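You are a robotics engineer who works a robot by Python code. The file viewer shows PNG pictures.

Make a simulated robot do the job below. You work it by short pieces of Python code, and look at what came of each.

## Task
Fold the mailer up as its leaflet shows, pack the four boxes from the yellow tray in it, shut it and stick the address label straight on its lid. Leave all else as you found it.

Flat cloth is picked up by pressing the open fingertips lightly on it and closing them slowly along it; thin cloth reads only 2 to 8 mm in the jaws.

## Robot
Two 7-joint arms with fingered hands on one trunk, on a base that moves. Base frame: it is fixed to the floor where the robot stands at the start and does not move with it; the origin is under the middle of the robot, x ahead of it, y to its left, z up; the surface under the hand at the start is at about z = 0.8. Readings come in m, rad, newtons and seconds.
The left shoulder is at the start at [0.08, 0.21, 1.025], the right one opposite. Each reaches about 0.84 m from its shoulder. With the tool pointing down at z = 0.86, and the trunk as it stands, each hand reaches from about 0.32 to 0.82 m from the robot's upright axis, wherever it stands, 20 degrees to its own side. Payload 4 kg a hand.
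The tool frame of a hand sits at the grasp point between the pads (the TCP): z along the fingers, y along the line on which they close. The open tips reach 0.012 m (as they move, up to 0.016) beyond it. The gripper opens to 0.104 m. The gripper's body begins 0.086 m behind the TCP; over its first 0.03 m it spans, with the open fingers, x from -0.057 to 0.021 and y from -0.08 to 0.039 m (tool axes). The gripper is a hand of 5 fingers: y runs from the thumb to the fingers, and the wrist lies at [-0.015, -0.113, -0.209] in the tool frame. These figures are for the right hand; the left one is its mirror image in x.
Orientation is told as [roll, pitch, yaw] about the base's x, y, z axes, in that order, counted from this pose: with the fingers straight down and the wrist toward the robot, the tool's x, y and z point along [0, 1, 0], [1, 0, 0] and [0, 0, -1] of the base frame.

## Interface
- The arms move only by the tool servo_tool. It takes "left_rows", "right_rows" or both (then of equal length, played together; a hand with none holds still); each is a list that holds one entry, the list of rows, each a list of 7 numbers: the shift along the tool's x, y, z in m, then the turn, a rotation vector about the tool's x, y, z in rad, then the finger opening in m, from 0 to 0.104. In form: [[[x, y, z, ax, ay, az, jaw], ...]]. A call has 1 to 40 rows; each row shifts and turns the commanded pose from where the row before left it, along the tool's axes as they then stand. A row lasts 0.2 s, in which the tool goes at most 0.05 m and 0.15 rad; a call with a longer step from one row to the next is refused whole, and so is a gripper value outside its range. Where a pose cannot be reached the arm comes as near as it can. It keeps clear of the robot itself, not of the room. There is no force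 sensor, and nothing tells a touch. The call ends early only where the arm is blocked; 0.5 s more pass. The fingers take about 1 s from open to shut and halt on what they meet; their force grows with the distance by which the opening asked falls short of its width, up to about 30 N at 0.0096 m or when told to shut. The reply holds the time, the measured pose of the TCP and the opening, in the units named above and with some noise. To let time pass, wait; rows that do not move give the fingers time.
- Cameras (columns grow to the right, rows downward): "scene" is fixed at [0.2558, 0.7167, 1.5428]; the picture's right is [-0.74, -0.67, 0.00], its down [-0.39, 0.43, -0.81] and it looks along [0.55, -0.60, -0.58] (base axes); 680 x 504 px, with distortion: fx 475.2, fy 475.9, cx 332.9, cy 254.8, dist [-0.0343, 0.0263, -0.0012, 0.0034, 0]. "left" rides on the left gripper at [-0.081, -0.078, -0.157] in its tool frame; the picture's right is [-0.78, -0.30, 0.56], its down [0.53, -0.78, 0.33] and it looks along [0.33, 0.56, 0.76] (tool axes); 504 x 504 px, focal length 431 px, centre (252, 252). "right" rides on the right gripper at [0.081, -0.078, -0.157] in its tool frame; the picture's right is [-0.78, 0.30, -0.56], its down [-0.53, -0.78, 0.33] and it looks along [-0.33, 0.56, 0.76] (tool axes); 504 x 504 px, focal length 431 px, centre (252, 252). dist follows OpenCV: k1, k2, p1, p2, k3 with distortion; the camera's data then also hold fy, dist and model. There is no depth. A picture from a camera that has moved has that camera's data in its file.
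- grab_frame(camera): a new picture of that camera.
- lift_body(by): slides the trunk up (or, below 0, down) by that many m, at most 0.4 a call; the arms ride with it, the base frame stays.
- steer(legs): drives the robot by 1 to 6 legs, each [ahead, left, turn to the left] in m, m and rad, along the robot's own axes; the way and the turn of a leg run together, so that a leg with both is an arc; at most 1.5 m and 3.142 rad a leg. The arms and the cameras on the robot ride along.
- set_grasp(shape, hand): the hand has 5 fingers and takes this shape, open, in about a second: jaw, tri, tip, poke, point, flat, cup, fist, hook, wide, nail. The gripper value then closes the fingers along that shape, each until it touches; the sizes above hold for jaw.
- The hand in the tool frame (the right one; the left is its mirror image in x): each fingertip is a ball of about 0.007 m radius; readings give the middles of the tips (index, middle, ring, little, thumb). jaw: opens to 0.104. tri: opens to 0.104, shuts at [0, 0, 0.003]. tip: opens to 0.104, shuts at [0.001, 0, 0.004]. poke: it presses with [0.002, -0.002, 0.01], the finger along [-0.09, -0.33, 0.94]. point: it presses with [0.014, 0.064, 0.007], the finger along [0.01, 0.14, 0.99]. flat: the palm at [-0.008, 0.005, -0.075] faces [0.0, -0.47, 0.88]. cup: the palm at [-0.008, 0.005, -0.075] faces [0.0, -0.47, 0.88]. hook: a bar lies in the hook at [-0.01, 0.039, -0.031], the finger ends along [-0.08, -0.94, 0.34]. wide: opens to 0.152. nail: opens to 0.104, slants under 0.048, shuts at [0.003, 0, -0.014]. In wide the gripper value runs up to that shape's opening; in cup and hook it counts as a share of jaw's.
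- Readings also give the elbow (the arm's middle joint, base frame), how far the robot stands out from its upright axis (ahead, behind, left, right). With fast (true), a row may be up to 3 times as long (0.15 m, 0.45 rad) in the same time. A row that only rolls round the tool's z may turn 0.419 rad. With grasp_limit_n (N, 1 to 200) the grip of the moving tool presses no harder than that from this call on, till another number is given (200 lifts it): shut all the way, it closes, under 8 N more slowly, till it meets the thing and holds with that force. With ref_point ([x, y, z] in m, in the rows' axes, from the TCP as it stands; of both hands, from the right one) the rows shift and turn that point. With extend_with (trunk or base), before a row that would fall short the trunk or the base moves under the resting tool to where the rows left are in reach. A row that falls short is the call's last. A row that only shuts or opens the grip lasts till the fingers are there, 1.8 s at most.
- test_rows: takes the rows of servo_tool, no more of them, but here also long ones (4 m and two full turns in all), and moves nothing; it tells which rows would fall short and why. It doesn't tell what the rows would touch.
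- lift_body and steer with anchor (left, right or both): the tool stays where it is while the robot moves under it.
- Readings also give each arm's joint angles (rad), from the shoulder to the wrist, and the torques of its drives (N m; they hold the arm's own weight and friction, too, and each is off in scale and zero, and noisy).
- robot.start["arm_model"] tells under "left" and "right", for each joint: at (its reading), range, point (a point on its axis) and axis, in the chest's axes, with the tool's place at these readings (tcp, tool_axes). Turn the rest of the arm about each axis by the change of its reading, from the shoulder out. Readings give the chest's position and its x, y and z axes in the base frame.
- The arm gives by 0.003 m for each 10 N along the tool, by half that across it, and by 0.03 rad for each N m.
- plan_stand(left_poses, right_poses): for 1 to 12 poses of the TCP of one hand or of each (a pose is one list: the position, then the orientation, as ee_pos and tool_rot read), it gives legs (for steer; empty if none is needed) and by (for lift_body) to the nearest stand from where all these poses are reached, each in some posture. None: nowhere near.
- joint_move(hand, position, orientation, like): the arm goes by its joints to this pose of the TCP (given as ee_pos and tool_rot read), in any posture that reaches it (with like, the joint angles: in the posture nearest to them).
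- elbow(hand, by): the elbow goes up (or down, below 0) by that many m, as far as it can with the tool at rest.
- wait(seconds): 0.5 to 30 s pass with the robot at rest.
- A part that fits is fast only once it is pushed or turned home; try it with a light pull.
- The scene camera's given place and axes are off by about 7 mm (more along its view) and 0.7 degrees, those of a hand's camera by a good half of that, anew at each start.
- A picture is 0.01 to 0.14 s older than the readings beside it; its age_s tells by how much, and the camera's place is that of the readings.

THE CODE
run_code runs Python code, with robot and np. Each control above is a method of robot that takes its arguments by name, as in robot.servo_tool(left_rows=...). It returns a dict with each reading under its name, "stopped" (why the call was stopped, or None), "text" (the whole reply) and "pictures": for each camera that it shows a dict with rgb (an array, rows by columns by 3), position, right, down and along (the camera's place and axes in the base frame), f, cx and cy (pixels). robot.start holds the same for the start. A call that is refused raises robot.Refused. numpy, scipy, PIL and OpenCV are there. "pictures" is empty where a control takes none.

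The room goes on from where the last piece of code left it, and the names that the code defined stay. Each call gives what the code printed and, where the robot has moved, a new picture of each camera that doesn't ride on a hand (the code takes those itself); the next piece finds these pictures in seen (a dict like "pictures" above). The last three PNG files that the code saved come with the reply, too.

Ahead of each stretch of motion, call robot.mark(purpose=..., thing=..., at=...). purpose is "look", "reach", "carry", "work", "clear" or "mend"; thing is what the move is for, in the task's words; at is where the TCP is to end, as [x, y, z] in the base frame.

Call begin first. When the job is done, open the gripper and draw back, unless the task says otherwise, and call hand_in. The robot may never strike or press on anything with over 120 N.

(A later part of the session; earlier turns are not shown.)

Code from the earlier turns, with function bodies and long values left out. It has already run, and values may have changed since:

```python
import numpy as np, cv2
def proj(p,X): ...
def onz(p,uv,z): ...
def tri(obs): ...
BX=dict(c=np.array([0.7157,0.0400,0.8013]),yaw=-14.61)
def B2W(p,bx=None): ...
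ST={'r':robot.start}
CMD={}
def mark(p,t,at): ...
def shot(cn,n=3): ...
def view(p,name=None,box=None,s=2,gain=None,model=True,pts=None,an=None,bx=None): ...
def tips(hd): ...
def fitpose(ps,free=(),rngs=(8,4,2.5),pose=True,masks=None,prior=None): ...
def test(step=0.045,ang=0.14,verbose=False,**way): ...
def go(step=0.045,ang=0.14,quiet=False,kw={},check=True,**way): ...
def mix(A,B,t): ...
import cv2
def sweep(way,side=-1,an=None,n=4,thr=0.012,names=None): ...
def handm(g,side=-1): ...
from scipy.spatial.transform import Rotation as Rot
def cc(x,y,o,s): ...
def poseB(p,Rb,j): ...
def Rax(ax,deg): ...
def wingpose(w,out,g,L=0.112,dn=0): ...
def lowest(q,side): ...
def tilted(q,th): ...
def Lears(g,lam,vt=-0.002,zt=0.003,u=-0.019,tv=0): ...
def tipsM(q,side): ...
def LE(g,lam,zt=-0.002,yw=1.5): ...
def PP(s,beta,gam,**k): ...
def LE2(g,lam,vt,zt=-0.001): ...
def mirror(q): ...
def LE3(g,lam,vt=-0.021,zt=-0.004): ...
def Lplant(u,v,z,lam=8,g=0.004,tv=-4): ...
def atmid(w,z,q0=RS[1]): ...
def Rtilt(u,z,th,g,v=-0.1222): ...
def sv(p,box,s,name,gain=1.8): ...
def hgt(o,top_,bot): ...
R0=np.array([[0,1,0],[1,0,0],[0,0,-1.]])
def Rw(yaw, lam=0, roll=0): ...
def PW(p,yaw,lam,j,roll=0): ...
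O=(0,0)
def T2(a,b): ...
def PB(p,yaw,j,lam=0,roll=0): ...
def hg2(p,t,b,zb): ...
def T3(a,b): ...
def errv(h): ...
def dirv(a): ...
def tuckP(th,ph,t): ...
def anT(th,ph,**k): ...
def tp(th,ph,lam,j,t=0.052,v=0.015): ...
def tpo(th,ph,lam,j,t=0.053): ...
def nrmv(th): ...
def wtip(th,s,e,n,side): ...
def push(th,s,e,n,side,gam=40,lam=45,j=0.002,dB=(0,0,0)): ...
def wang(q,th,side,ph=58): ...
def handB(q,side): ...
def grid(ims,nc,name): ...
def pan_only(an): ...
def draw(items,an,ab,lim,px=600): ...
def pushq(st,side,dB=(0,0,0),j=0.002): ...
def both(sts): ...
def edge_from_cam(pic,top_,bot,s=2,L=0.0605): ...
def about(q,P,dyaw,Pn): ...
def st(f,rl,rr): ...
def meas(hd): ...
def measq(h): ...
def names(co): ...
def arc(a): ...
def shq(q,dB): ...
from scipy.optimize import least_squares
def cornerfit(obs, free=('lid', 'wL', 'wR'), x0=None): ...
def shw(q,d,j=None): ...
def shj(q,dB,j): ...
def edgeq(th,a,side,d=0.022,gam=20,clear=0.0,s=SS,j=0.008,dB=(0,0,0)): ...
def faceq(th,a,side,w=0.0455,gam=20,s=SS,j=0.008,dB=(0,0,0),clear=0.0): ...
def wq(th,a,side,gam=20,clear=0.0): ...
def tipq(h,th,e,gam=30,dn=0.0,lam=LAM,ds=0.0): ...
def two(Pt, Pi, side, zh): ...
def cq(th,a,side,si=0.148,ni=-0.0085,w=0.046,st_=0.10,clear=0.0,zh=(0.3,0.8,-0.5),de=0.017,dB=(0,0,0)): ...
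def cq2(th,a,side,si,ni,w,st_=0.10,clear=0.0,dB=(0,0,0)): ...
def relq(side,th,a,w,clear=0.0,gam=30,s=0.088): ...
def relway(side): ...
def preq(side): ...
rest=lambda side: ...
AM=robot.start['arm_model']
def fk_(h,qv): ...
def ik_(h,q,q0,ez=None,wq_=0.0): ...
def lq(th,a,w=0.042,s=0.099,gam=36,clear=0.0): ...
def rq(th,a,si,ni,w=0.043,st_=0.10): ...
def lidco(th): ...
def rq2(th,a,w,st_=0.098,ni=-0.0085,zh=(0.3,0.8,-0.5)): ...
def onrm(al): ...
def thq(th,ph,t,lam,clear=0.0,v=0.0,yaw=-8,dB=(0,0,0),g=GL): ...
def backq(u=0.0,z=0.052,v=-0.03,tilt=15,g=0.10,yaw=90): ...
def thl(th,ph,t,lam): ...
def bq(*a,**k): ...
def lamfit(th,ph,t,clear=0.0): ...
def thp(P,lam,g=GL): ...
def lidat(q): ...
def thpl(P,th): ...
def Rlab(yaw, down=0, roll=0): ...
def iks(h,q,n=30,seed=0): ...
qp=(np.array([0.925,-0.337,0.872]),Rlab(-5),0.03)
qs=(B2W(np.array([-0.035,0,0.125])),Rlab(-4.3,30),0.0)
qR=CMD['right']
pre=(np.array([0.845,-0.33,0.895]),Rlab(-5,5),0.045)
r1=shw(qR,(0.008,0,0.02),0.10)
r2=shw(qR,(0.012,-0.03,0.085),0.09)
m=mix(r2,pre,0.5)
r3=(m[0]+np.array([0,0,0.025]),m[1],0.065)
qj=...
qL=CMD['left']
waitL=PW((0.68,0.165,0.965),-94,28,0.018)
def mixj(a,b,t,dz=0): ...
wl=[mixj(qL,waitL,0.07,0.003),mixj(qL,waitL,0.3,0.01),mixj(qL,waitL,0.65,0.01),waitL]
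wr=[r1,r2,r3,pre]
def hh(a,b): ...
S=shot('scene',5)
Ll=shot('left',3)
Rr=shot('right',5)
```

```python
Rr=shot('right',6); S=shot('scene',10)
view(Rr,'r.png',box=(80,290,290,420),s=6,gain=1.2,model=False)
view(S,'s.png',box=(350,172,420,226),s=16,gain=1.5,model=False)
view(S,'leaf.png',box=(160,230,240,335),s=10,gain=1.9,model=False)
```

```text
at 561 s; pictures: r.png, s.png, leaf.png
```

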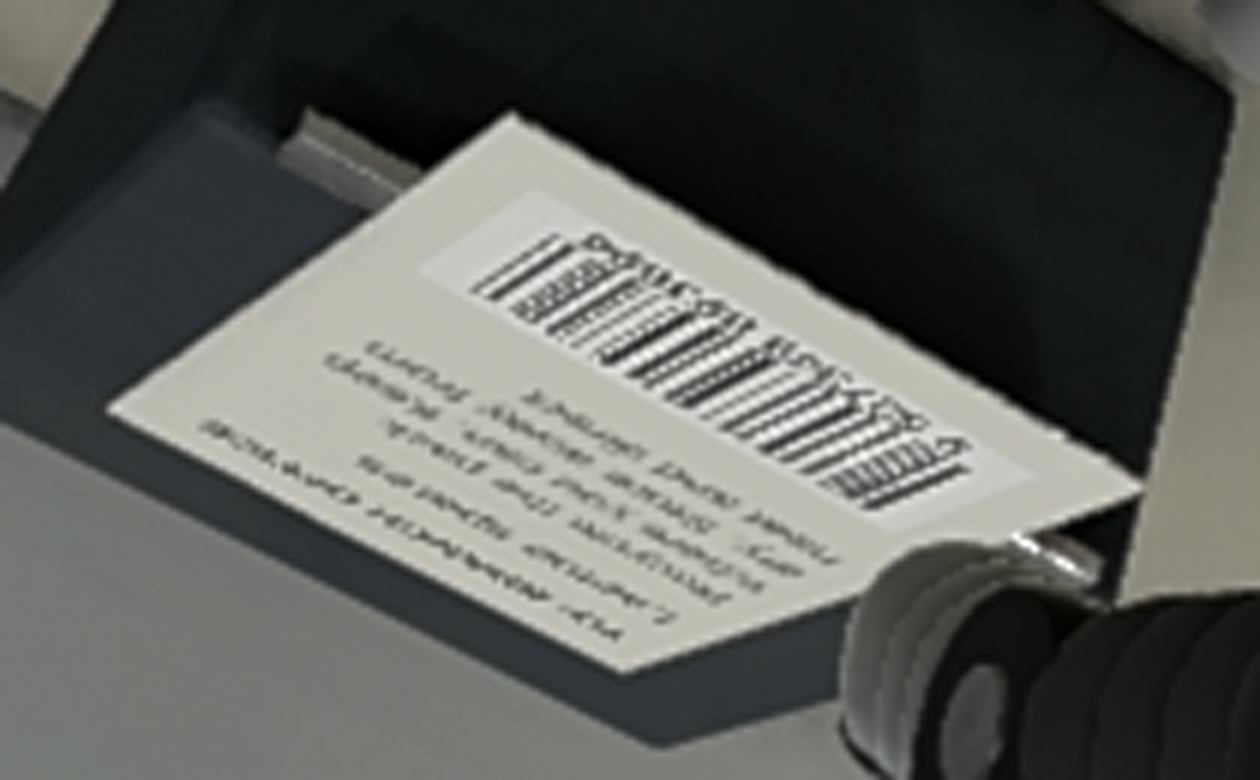

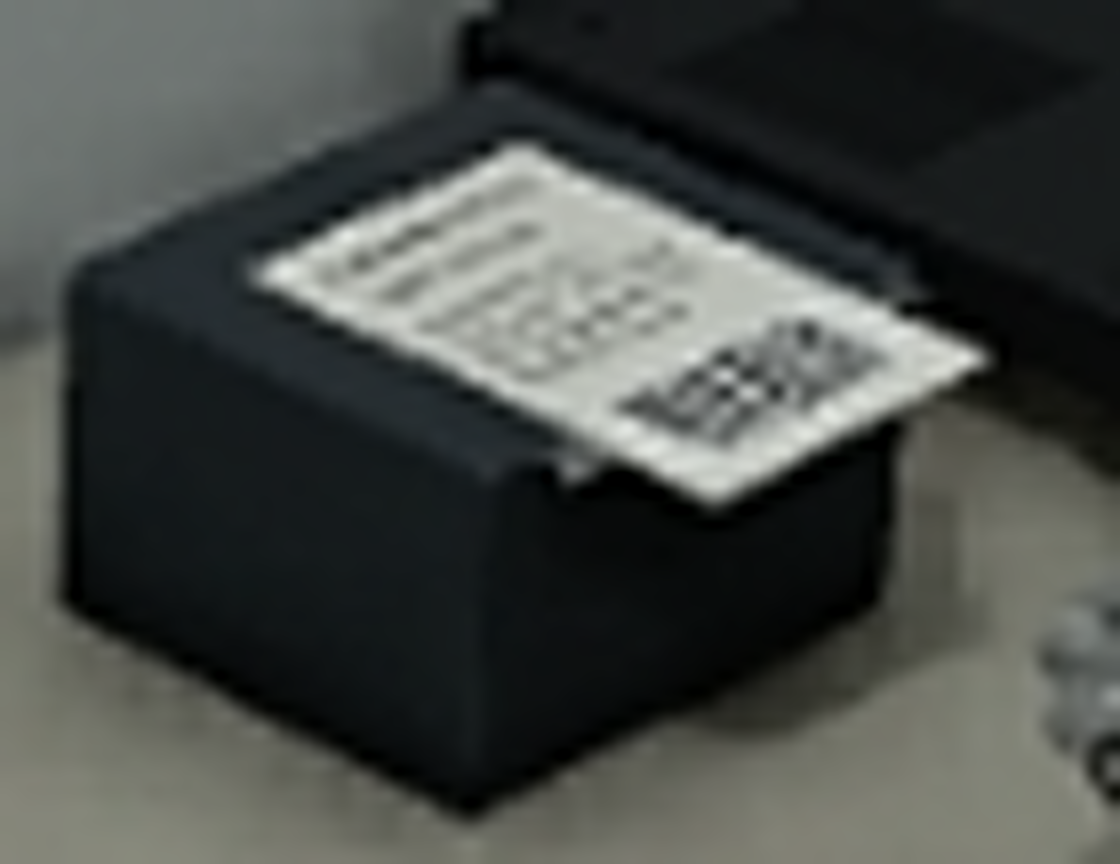

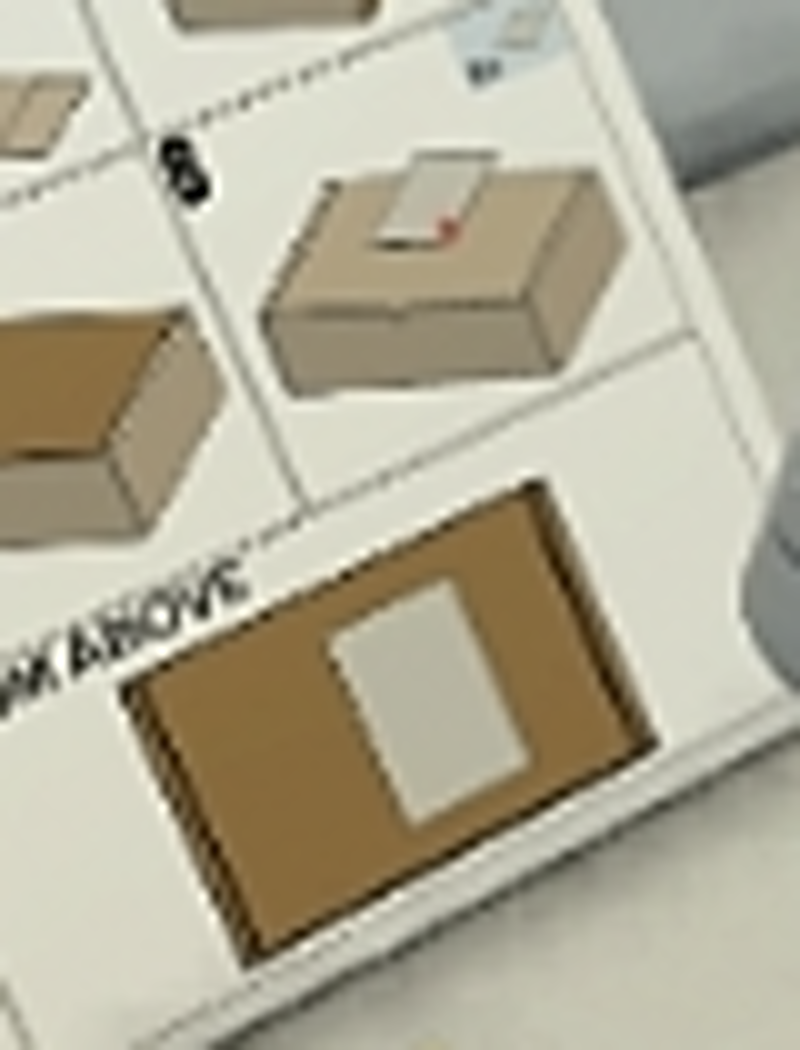

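```python
oR=(80,290); oS=(350,172)
obs={'nR':((514,110),(1000,355)),'nL':((1148,485),(712,515)),'fR':((103,408),(520,135)),'fL':((625,675),(243,272))}
LC={}
for k,(a,b) in obs.items():
    X,e=tri([(Rr,cc(*a,oR,6)),(S,cc(*b,oS,16))]); LC[k]=X; print(k,np.round(X,4),np.round(e,4))
def labfit(obsl,x0,fixdim=None):
    def cs(x):
        Rl=Rax((0,0,1),x[3])@Rax((0,1,0),x[4])@Rax((1,0,0),x[5]); L,W=(x[6],x[7]) if fixdim is None else fixdim
        return {k:x[:3]+Rl@np.array([a*L/2,b*W/2,0]) for k,(a,b) in dict(nR=(-1,-1),nL=(-1,1),fR=(1,-1),fL=(1,1)).items()}
    def f(x):
        c=cs(x); r=[]
        for p,k,px in obsl: r+=list(np.ravel(proj(p,c[k]))-np.array(px))
        return np.r_[r,(x-x0)*np.array([1,1,1,1e-3,1e-3,1e-3,1,1])]
    s=least_squares(f,np.array(x0,float),x_scale=[.001,.001,.001,.3,.3,.3,.001,.001]); return s.x,cs(s.x),np.round(s.fun[:-8],1)
ol=[(Rr,k,cc(*a,oR,6)) for k,(a,b) in obs.items()]+[(S,k,cc(*b,oS,16)) for k,(a,b) in obs.items()]
xl,cl,res=labfit(ol,np.array([0.97,-0.34,0.872,-5,0,0,0.11,0.075])); print(np.round(xl,4),res); print({k:np.round(v,4) for k,v in cl.items()})
z=xl[2]
for nm,px in dict(peelRtop=(290,140),peelRfront=(312,108),peelL=(1100,580),dispTopR=(205,100)).items(): print(nm,np.round(onz(Rr,cc(*px,oR,6),z-0.001),4))
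print('base corner',onz(Rr,cc(318,447,O,2),0.8005),onz(Rr,cc(570,607,O,2),0.8005))
Hm=cv2.getPerspectiveTransform(np.float32([(120,685),(543,478),(660,745),(247,970)]),np.float32([(0.087,0.127),(0.087,-0.127),(-0.083,-0.127),(-0.083,0.127)]))
lp=cv2.perspectiveTransform(np.float32([[(330,637),(450,577),(530,765),(413,830)]]),Hm)[0]; print(np.round(lp,4),lp.mean(0))
```

```text
nR [ 0.9018 -0.3678  0.8765] [0.0002 0.0002]
nL [ 0.9115 -0.2911  0.8736] [0.002 0.002]
fR [ 1.0188 -0.3785  0.8768] [0.0004 0.0004]
fL [ 1.0254 -0.3016  0.8762] [0.0006 0.0006]
[ 0.9648 -0.3349  0.876  -5.4529 -0.7719  0.0923  0.1137  0.0764] [-0.3 -0.1  0.6 -0.1  0.2  0.2 -0.3 -0.2 -0.9  0.1 -0.2 -1.3  0.2  0.3  0.2 -0.4]
{'nR': array([ 0.9046, -0.3675,  0.8752]), 'nL': array([ 0.9119, -0.2914,  0.8753]), 'fR': array([ 1.0178, -0.3783,  0.8767]), 'fL': array([ 1.025 , -0.3022,  0.8768])}
peelRtop [ 0.9315 -0.3815  0.875 ]
peelRfront [ 0.9231 -0.3818  0.875 ]
peelL [ 0.9379 -0.2814  0.875 ]
dispTopR [ 0.9321 -0.3904  0.875 ]
base corner [ 0.9398 -0.3903  0.8005] [ 0.9477 -0.2757  0.8005]
[[ 0.0595  0.0171]
 [ 0.0596 -0.0561]
 [-0.0573 -0.0547]
 [-0.0584  0.0183]] [ 0.0008 -0.0188]
at 561 s; pictures: none, as the robot has not moved
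```

```python
ly=xl[3]; ax=np.array([np.cos(np.radians(ly)),np.sin(np.radians(ly)),0])
front=(cl['nR']+cl['nL'])/2
eR=errv('right'); print(front,eR)
g0=(front+ax*(-0.002)+np.array([0,0,0.0005])-eR,Rlab(ly),0.034)
mid=(g0[0]-ax*0.025+np.array([0,0,0.003]),Rlab(ly,1),0.038)
mark('reach','address label',front+ax*0.011)
Rr_a=Rr
go(right=[mid,g0],step=[0.02,0.012])
Rr=shot('right',6); S=shot('scene',6)
view(Rr,'r.png',s=2,gain=1.2,model=False,pts=list(cl.values()))
view(S,'s.png',box=(350,165,450,235),s=12,gain=1.6,model=False)
print(meas('right')[0]-front, tips('right'))
```

```text
[ 0.9082 -0.3295  0.8752] [-0.0019 -0.0015 -0.001 ]
left B [0.0268 0.1894 0.1633] err mm [ 0.4 -1.5  0.5] rot [-0.3  0.   0.1] gap 0.0174 q [ 1.14  1.21 -1.52  1.37  2.34 -1.32 -1.48]
right B [ 0.2883 -0.2854  0.0758] err mm [-2.2 -1.8  1.3] rot [-0.3  0.1 -0.2] gap 0.0336 q [ 0.72  1.13 -1.7   1.07  0.47 -0.5  -2.19]
t 562.4 stopped None base [0.1989, 0.0217, -0.102] chest [0.2052, 0.0258, 1.2028]
[-0.0024  0.0001  0.0028] [[ 0.9088 -0.3357  0.8544]
 [ 0.9115 -0.3192  0.8537]
 [ 0.9089 -0.302   0.8533]
 [ 0.8974 -0.2863  0.8503]
 [ 0.9084 -0.3292  0.9019]]
at 562 s; pictures: scene, r.png, s.png
```

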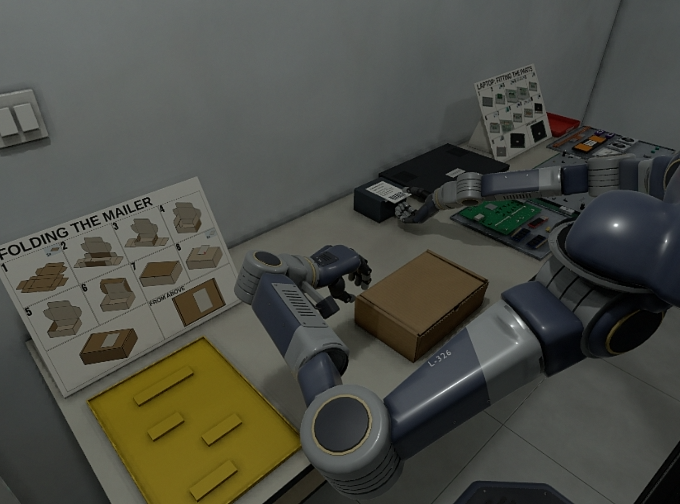

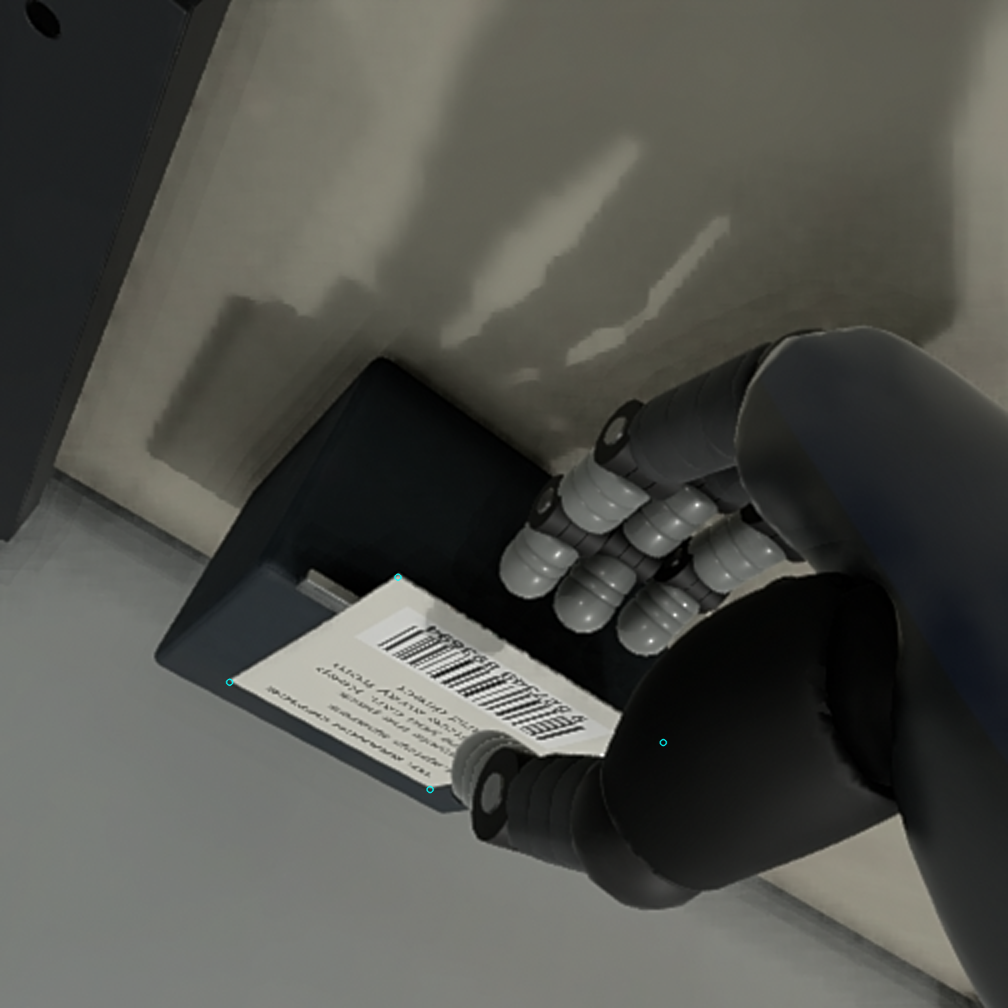

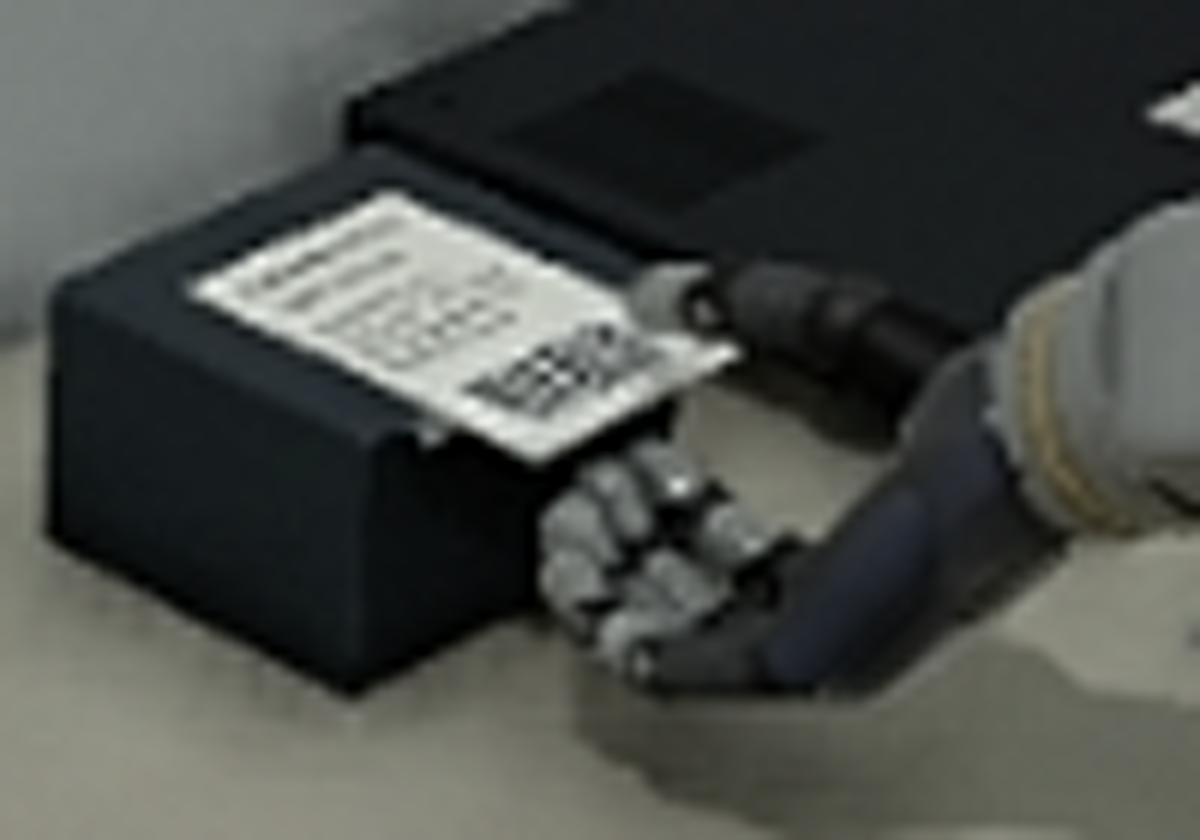

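```python
eR=errv('right')
g1=(front+ax*0.0115+np.array([0,0,0.0005])-eR+np.array([0,0,0.0005]),Rlab(ly),0.018)
go(right=[g1],step=0.006)
print(meas('right')[0]-front)
go(right=[(None,None,0.0)],kw=dict(grasp_limit_n=12),check=False)
Rr=shot('right',6); S=shot('scene',6)
view(Rr,'r.png',s=2,gain=1.2,model=False,pts=list(cl.values()))
view(S,'s.png',box=(350,165,450,235),s=12,gain=1.6,model=False)
print(meas('right')[0]-front, tips('right'), ST['r']['right_fingertips'])
```

```text
left B [0.0267 0.1894 0.1633] err mm [ 0.3 -1.5  0.5] rot [-0.3  0.   0.1] gap 0.0174 q [ 1.14  1.21 -1.52  1.37  2.34 -1.32 -1.48]
right B [ 0.3012 -0.2873  0.0733] err mm [-3.3 -3.5  0.5] rot [-0.3  0.1 -0.2] gap 0.0192 q [ 0.68  1.14 -1.7   1.    0.52 -0.47 -2.21]
t 563.5 stopped None base [0.1989, 0.0217, -0.102] chest [0.2052, 0.0258, 1.2028]
[ 0.0103 -0.0027  0.0003]
left B [0.027  0.1894 0.1632] err mm [ 0.6 -1.5  0.4] rot [-0.3  0.   0.1] gap 0.0174 q [ 1.14  1.21 -1.52  1.37  2.34 -1.32 -1.48]
right B [ 0.3015 -0.2875  0.0731] err mm [-2.9 -3.8  0.3] rot [-0.3  0.1 -0.1] gap 0.0 q [ 0.68  1.14 -1.7   1.    0.52 -0.47 -2.21]
t 564.8 stopped None base [0.1989, 0.0217, -0.102] chest [0.2046, 0.0269, 1.2035]
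[ 0.0106 -0.003   0.0001] [[ 0.9225 -0.3394  0.8707]
 [ 0.9239 -0.3221  0.8702]
 [ 0.9222 -0.3061  0.8752]
 [ 0.9109 -0.2886  0.873 ]
 [ 0.9216 -0.3325  0.8809]] [[0.0065, 0.0046, 0.0044], [-0.0109, 0.005, 0.0041], [-0.0266, 0.0, 0.0008], [-0.0429, 0.0021, -0.0121], [-0.0002, -0.0056, 0.0028]]
at 565 s; pictures: scene, r.png, s.png
```

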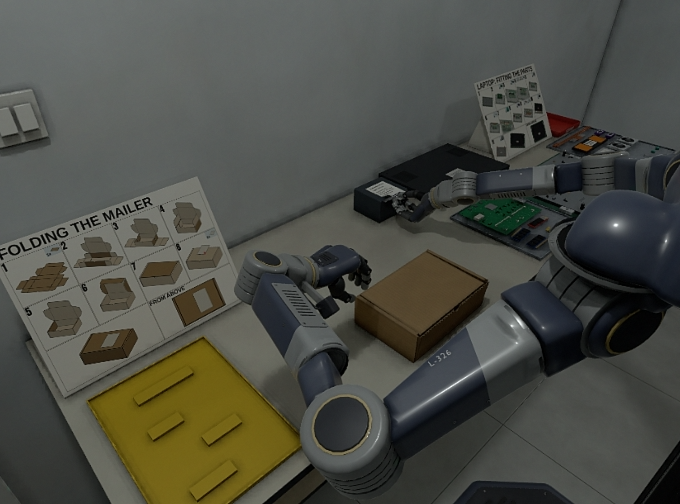

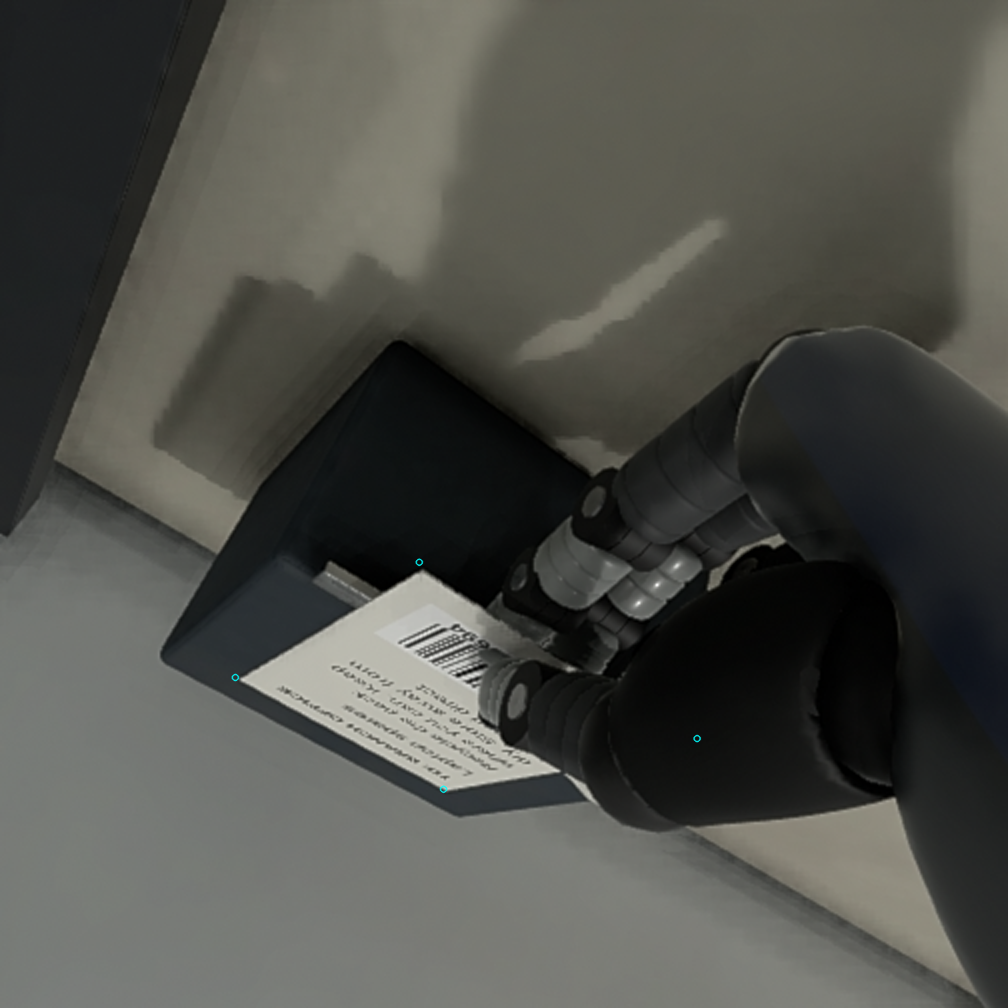

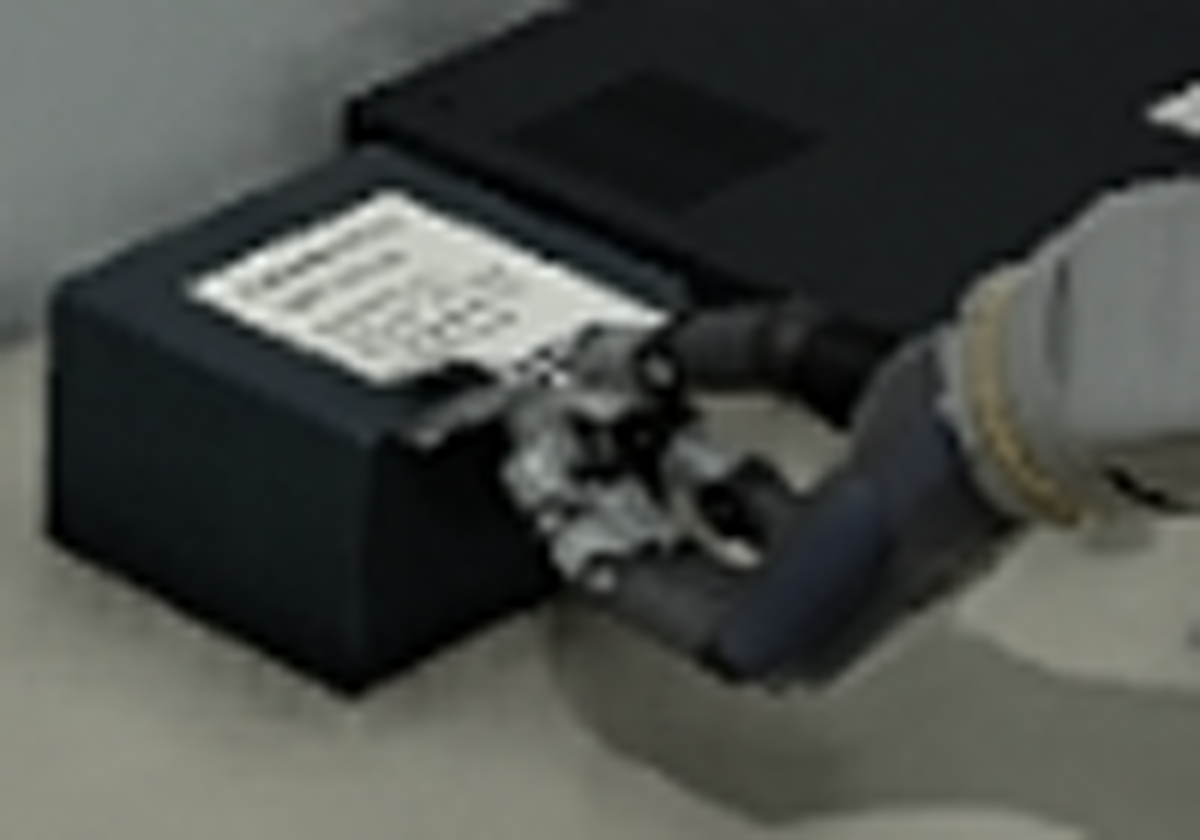

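```python
q=CMD['right']
w=[shw(q,-ax*0.006+np.array([0,0,0.008]),0.0),shw(q,-ax*0.02+np.array([0,0,0.025]),0.0)]
mark('carry','address label',w[-1][0])
go(right=w,step=0.006)
Rr=shot('right',6); S=shot('scene',6)
view(Rr,'r.png',s=2,gain=1.2,model=False,pts=list(cl.values()))
view(S,'s.png',box=(350,165,450,235),s=12,gain=1.6,model=False)
print(ST['r']['right_fingertips'])
```

```text
left B [0.0266 0.1892 0.1634] err mm [ 0.2 -1.6  0.6] rot [-0.3  0.   0.1] gap 0.0174 q [ 1.14  1.21 -1.52  1.37  2.34 -1.32 -1.48]
right B [ 0.2813 -0.2872  0.0973] err mm [-3.1 -3.9 -0.5] rot [-0.3  0.1 -0.1] gap 0.0 q [ 0.76  1.17 -1.7   1.16  0.5  -0.56 -2.19]
t 566.4 stopped None base [0.1989, 0.0217, -0.102] chest [0.2041, 0.0269, 1.2035]
[[0.0046, 0.0018, 0.0031], [-0.0118, 0.0041, 0.0041], [-0.0268, -0.0003, 0.0009], [-0.0429, 0.0021, -0.0121], [-0.0001, -0.0085, 0.0028]]
at 566 s; pictures: scene, r.png, s.png
```

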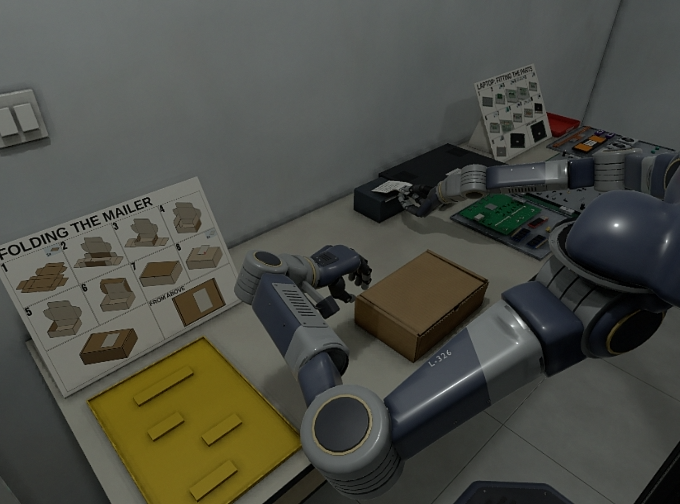

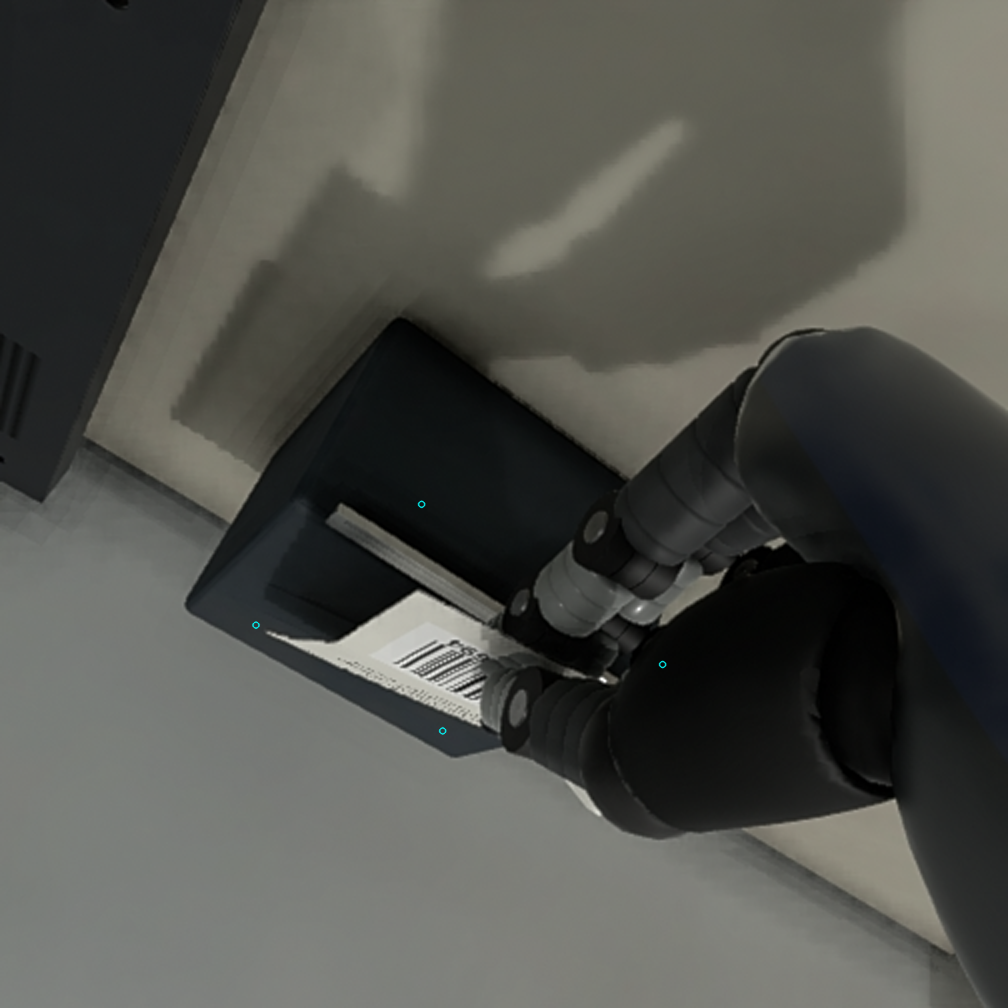

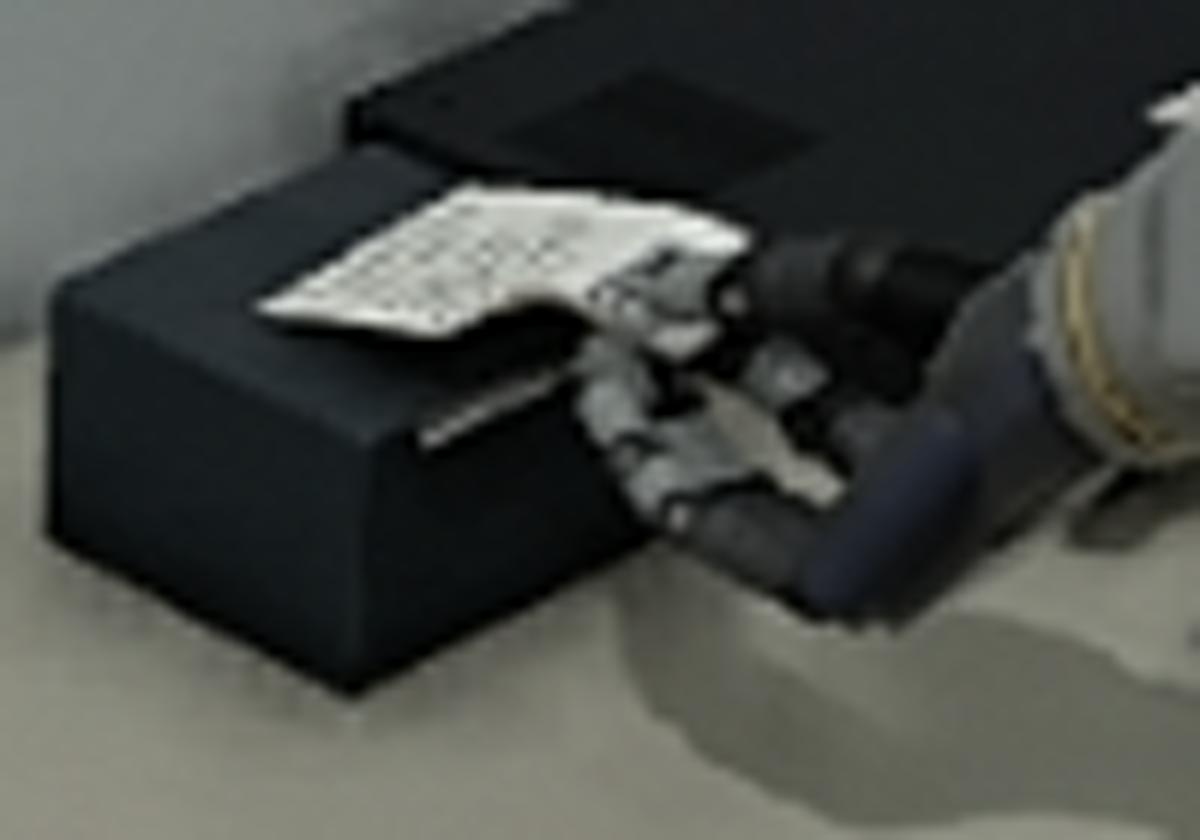

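```python
q=CMD['right']
c1=(np.array([0.875,-0.315,0.965]),Rlab(ly,0),0.0)
c2=(np.array([0.78,-0.21,1.0]),Rlab(-4.5,5),0.0)
c3=(B2W(np.array([-0.03,-0.019,0.195])),Rlab(-4.3,15),0.0)
print(test(right=[c1,c2,c3],verbose=True))
qj=np.array(ST['r']['right_joint angles'])
for q_ in [c1,c2,mix(c2,c3,.5),c3,(B2W(np.array([-0.03,-0.019,0.125])),Rlab(-4.3,15),0.0)]:
    qj,e=ik_('right',q_,qj); P=fk_('right',qj)[2]; print(np.round(qj,2),np.round(P[3],2),np.round(P[5],2))
mark('carry','address label',c3[0])
go(right=[c1,c2],step=[0.015,0.022])
Rr=shot('right',4); S=shot('scene',6); Ll=shot('left',4)
view(Rr,'r.png',s=2,gain=1.2,model=False)
view(Ll,'l.png',s=2,gain=1.2,model=False)
view(S,'s.png',box=(370,150,490,260),s=9,gain=1.6,model=False)
print(ST['r']['right_fingertips'])
```

```text
12 rows: every row is in reach
True
[ 0.84  1.27 -1.67  1.38  0.58 -0.71 -2.19] [ 0.41 -0.43  1.12] [ 0.67 -0.28  1.08]
[ 0.82  1.31 -1.65  1.84  0.54 -1.16 -1.96] [ 0.42 -0.43  1.13] [ 0.58 -0.18  1.13]
[ 0.61  1.28 -1.65  2.07  0.54 -1.53 -1.72] [ 0.46 -0.39  1.12] [ 0.51 -0.1   1.15]
[ 0.21  1.23 -1.58  2.14  0.61 -1.89 -1.44] [ 0.52 -0.29  1.1 ] [ 0.44 -0.01  1.16]
[ 0.26  1.13 -1.82  2.06  0.42 -1.73 -1.37] [ 0.51 -0.3   1.08] [ 0.44 -0.01  1.09]
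left B [0.0267 0.1894 0.1633] err mm [ 0.3 -1.5  0.5] rot [-0.3  0.   0.1] gap 0.0174 q [ 1.13  1.21 -1.52  1.37  2.34 -1.32 -1.48]
right B [ 0.152  -0.177   0.1977] err mm [-2.  -1.4 -0.1] rot [-0.3 -0.1 -0.6] gap 0.0 q [ 0.82  1.3  -1.64  1.86  0.52 -1.19 -1.96]
t 569.4 stopped None base [0.1989, 0.0217, -0.102] chest [0.2051, 0.0269, 1.2022]
[[0.0058, 0.0015, 0.0044], [-0.0091, 0.0041, 0.0038], [-0.0268, -0.0003, 0.0009], [-0.0429, 0.0021, -0.0121], [-0.0001, -0.0085, 0.0028]]
at 569 s; pictures: scene, r.png, l.png, s.png
```

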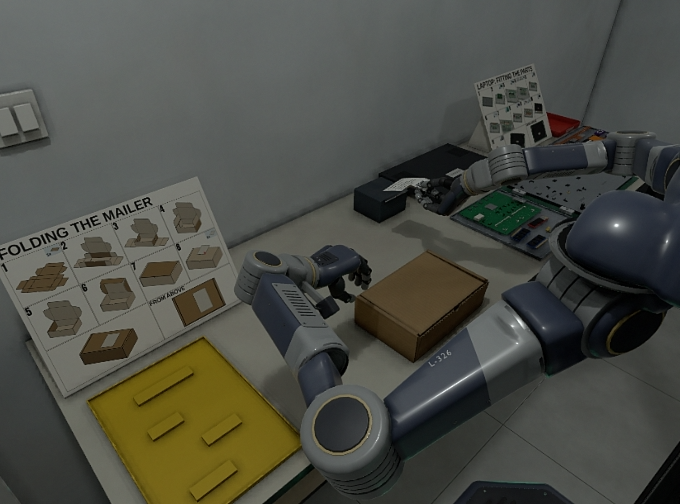

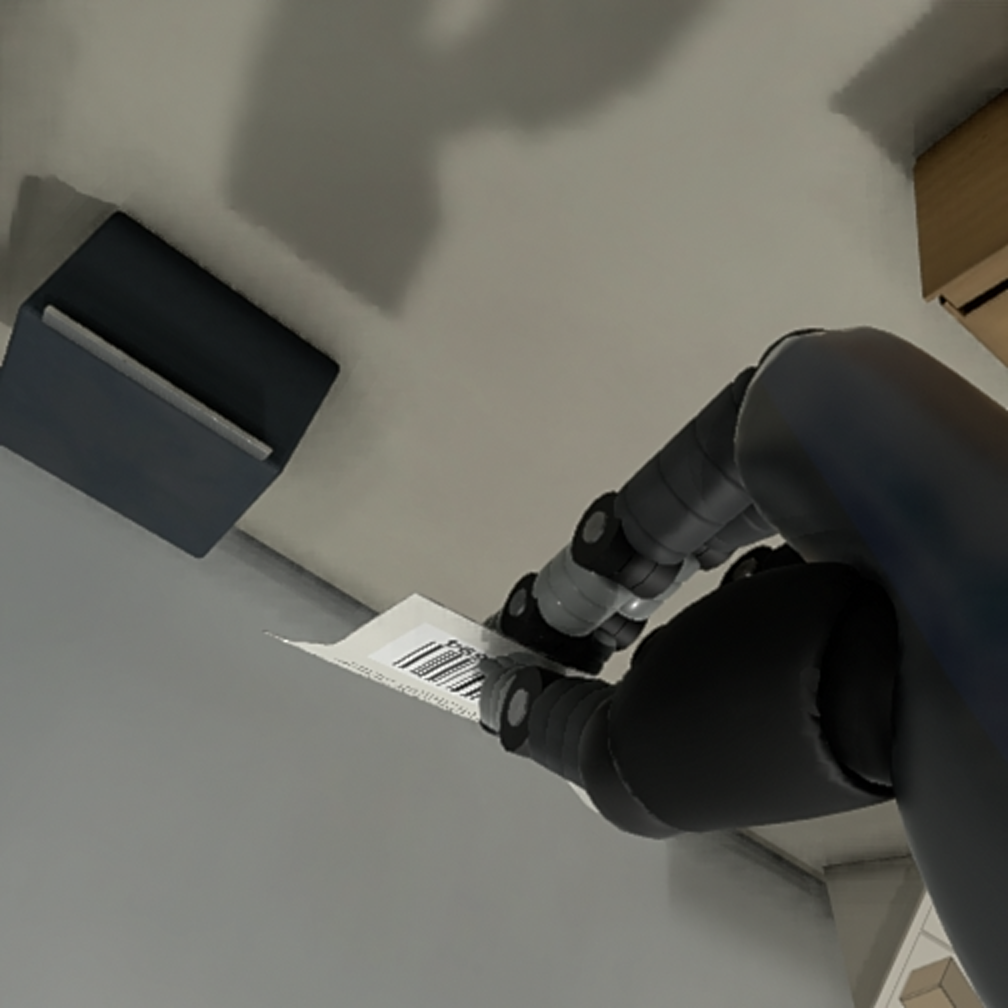

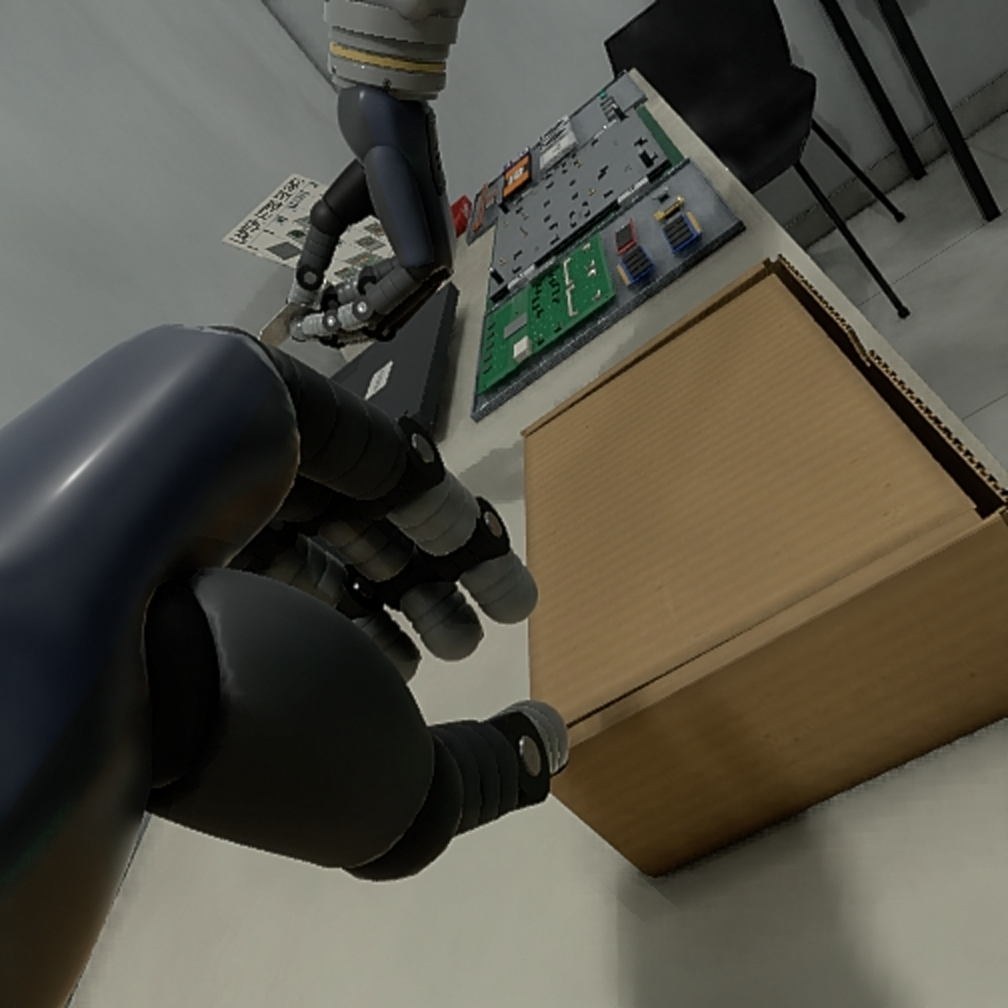

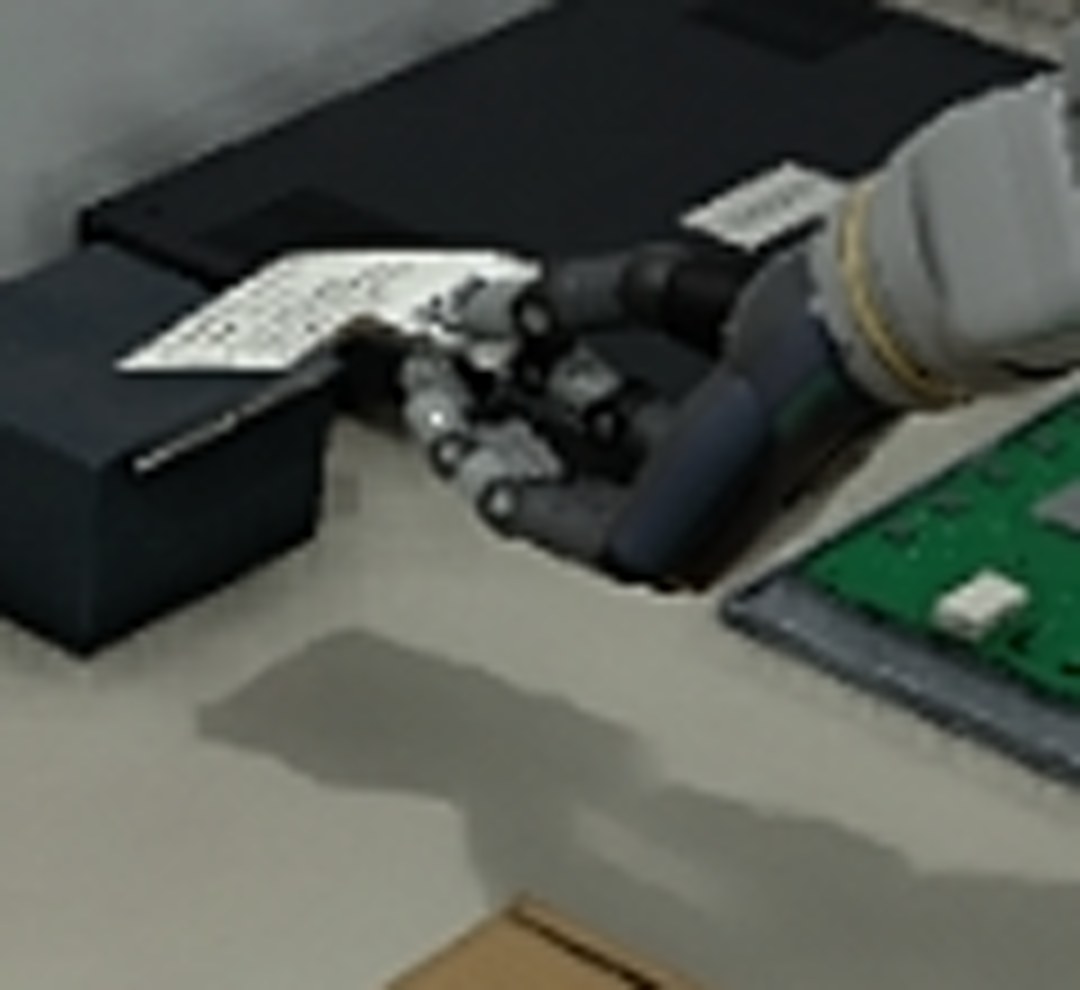

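```python
ANG=anT(90.5,84); fitpose([S,Ll],free=('lid',),rngs=(6,3,2))
yb=float(BX['yaw'])
c3=(B2W(np.array([0.02,-0.06,0.185])),Rlab(yb,11),0.0)
c4=(B2W(np.array([-0.028,-0.021,0.158])),Rlab(yb,15),0.0)
mark('carry','address label',c4[0])
go(right=[c3,c4],step=[0.025,0.015])
Rr=shot('right',4); S=shot('scene',8); Ll=shot('left',4)
view(Rr,'r.png',s=2,gain=1.2,model=False)
view(Ll,'l.png',s=2,gain=1.2,model=False)
view(S,'s.png',box=(350,210,500,365),s=7,gain=1.6,model=False)
```

```text
fit [150, 79] {'c': array([ 0.6407, -0.0186,  0.8022]), 'yaw': np.float64(-4.696615738875822)} {'lid': 93.0} rms 0.99
left B [0.0255 0.1868 0.1623] err mm [ 1.4  0.6 -0.5] rot [-0.3  0.   0.1] gap 0.0174 q [ 1.13  1.21 -1.52  1.37  2.34 -1.32 -1.48]
right B [-0.0308 -0.0208  0.1557] err mm [-2.8  0.2 -2.3] rot [-0.2  0.1 -0.3] gap 0.0 q [ 0.22  1.11 -1.67  2.09  0.45 -1.86 -1.44]
t 572.5 stopped None base [0.1989, 0.0217, -0.102] chest [0.203, 0.0262, 1.2026]
at 572 s; pictures: scene, r.png, l.png, s.png
```

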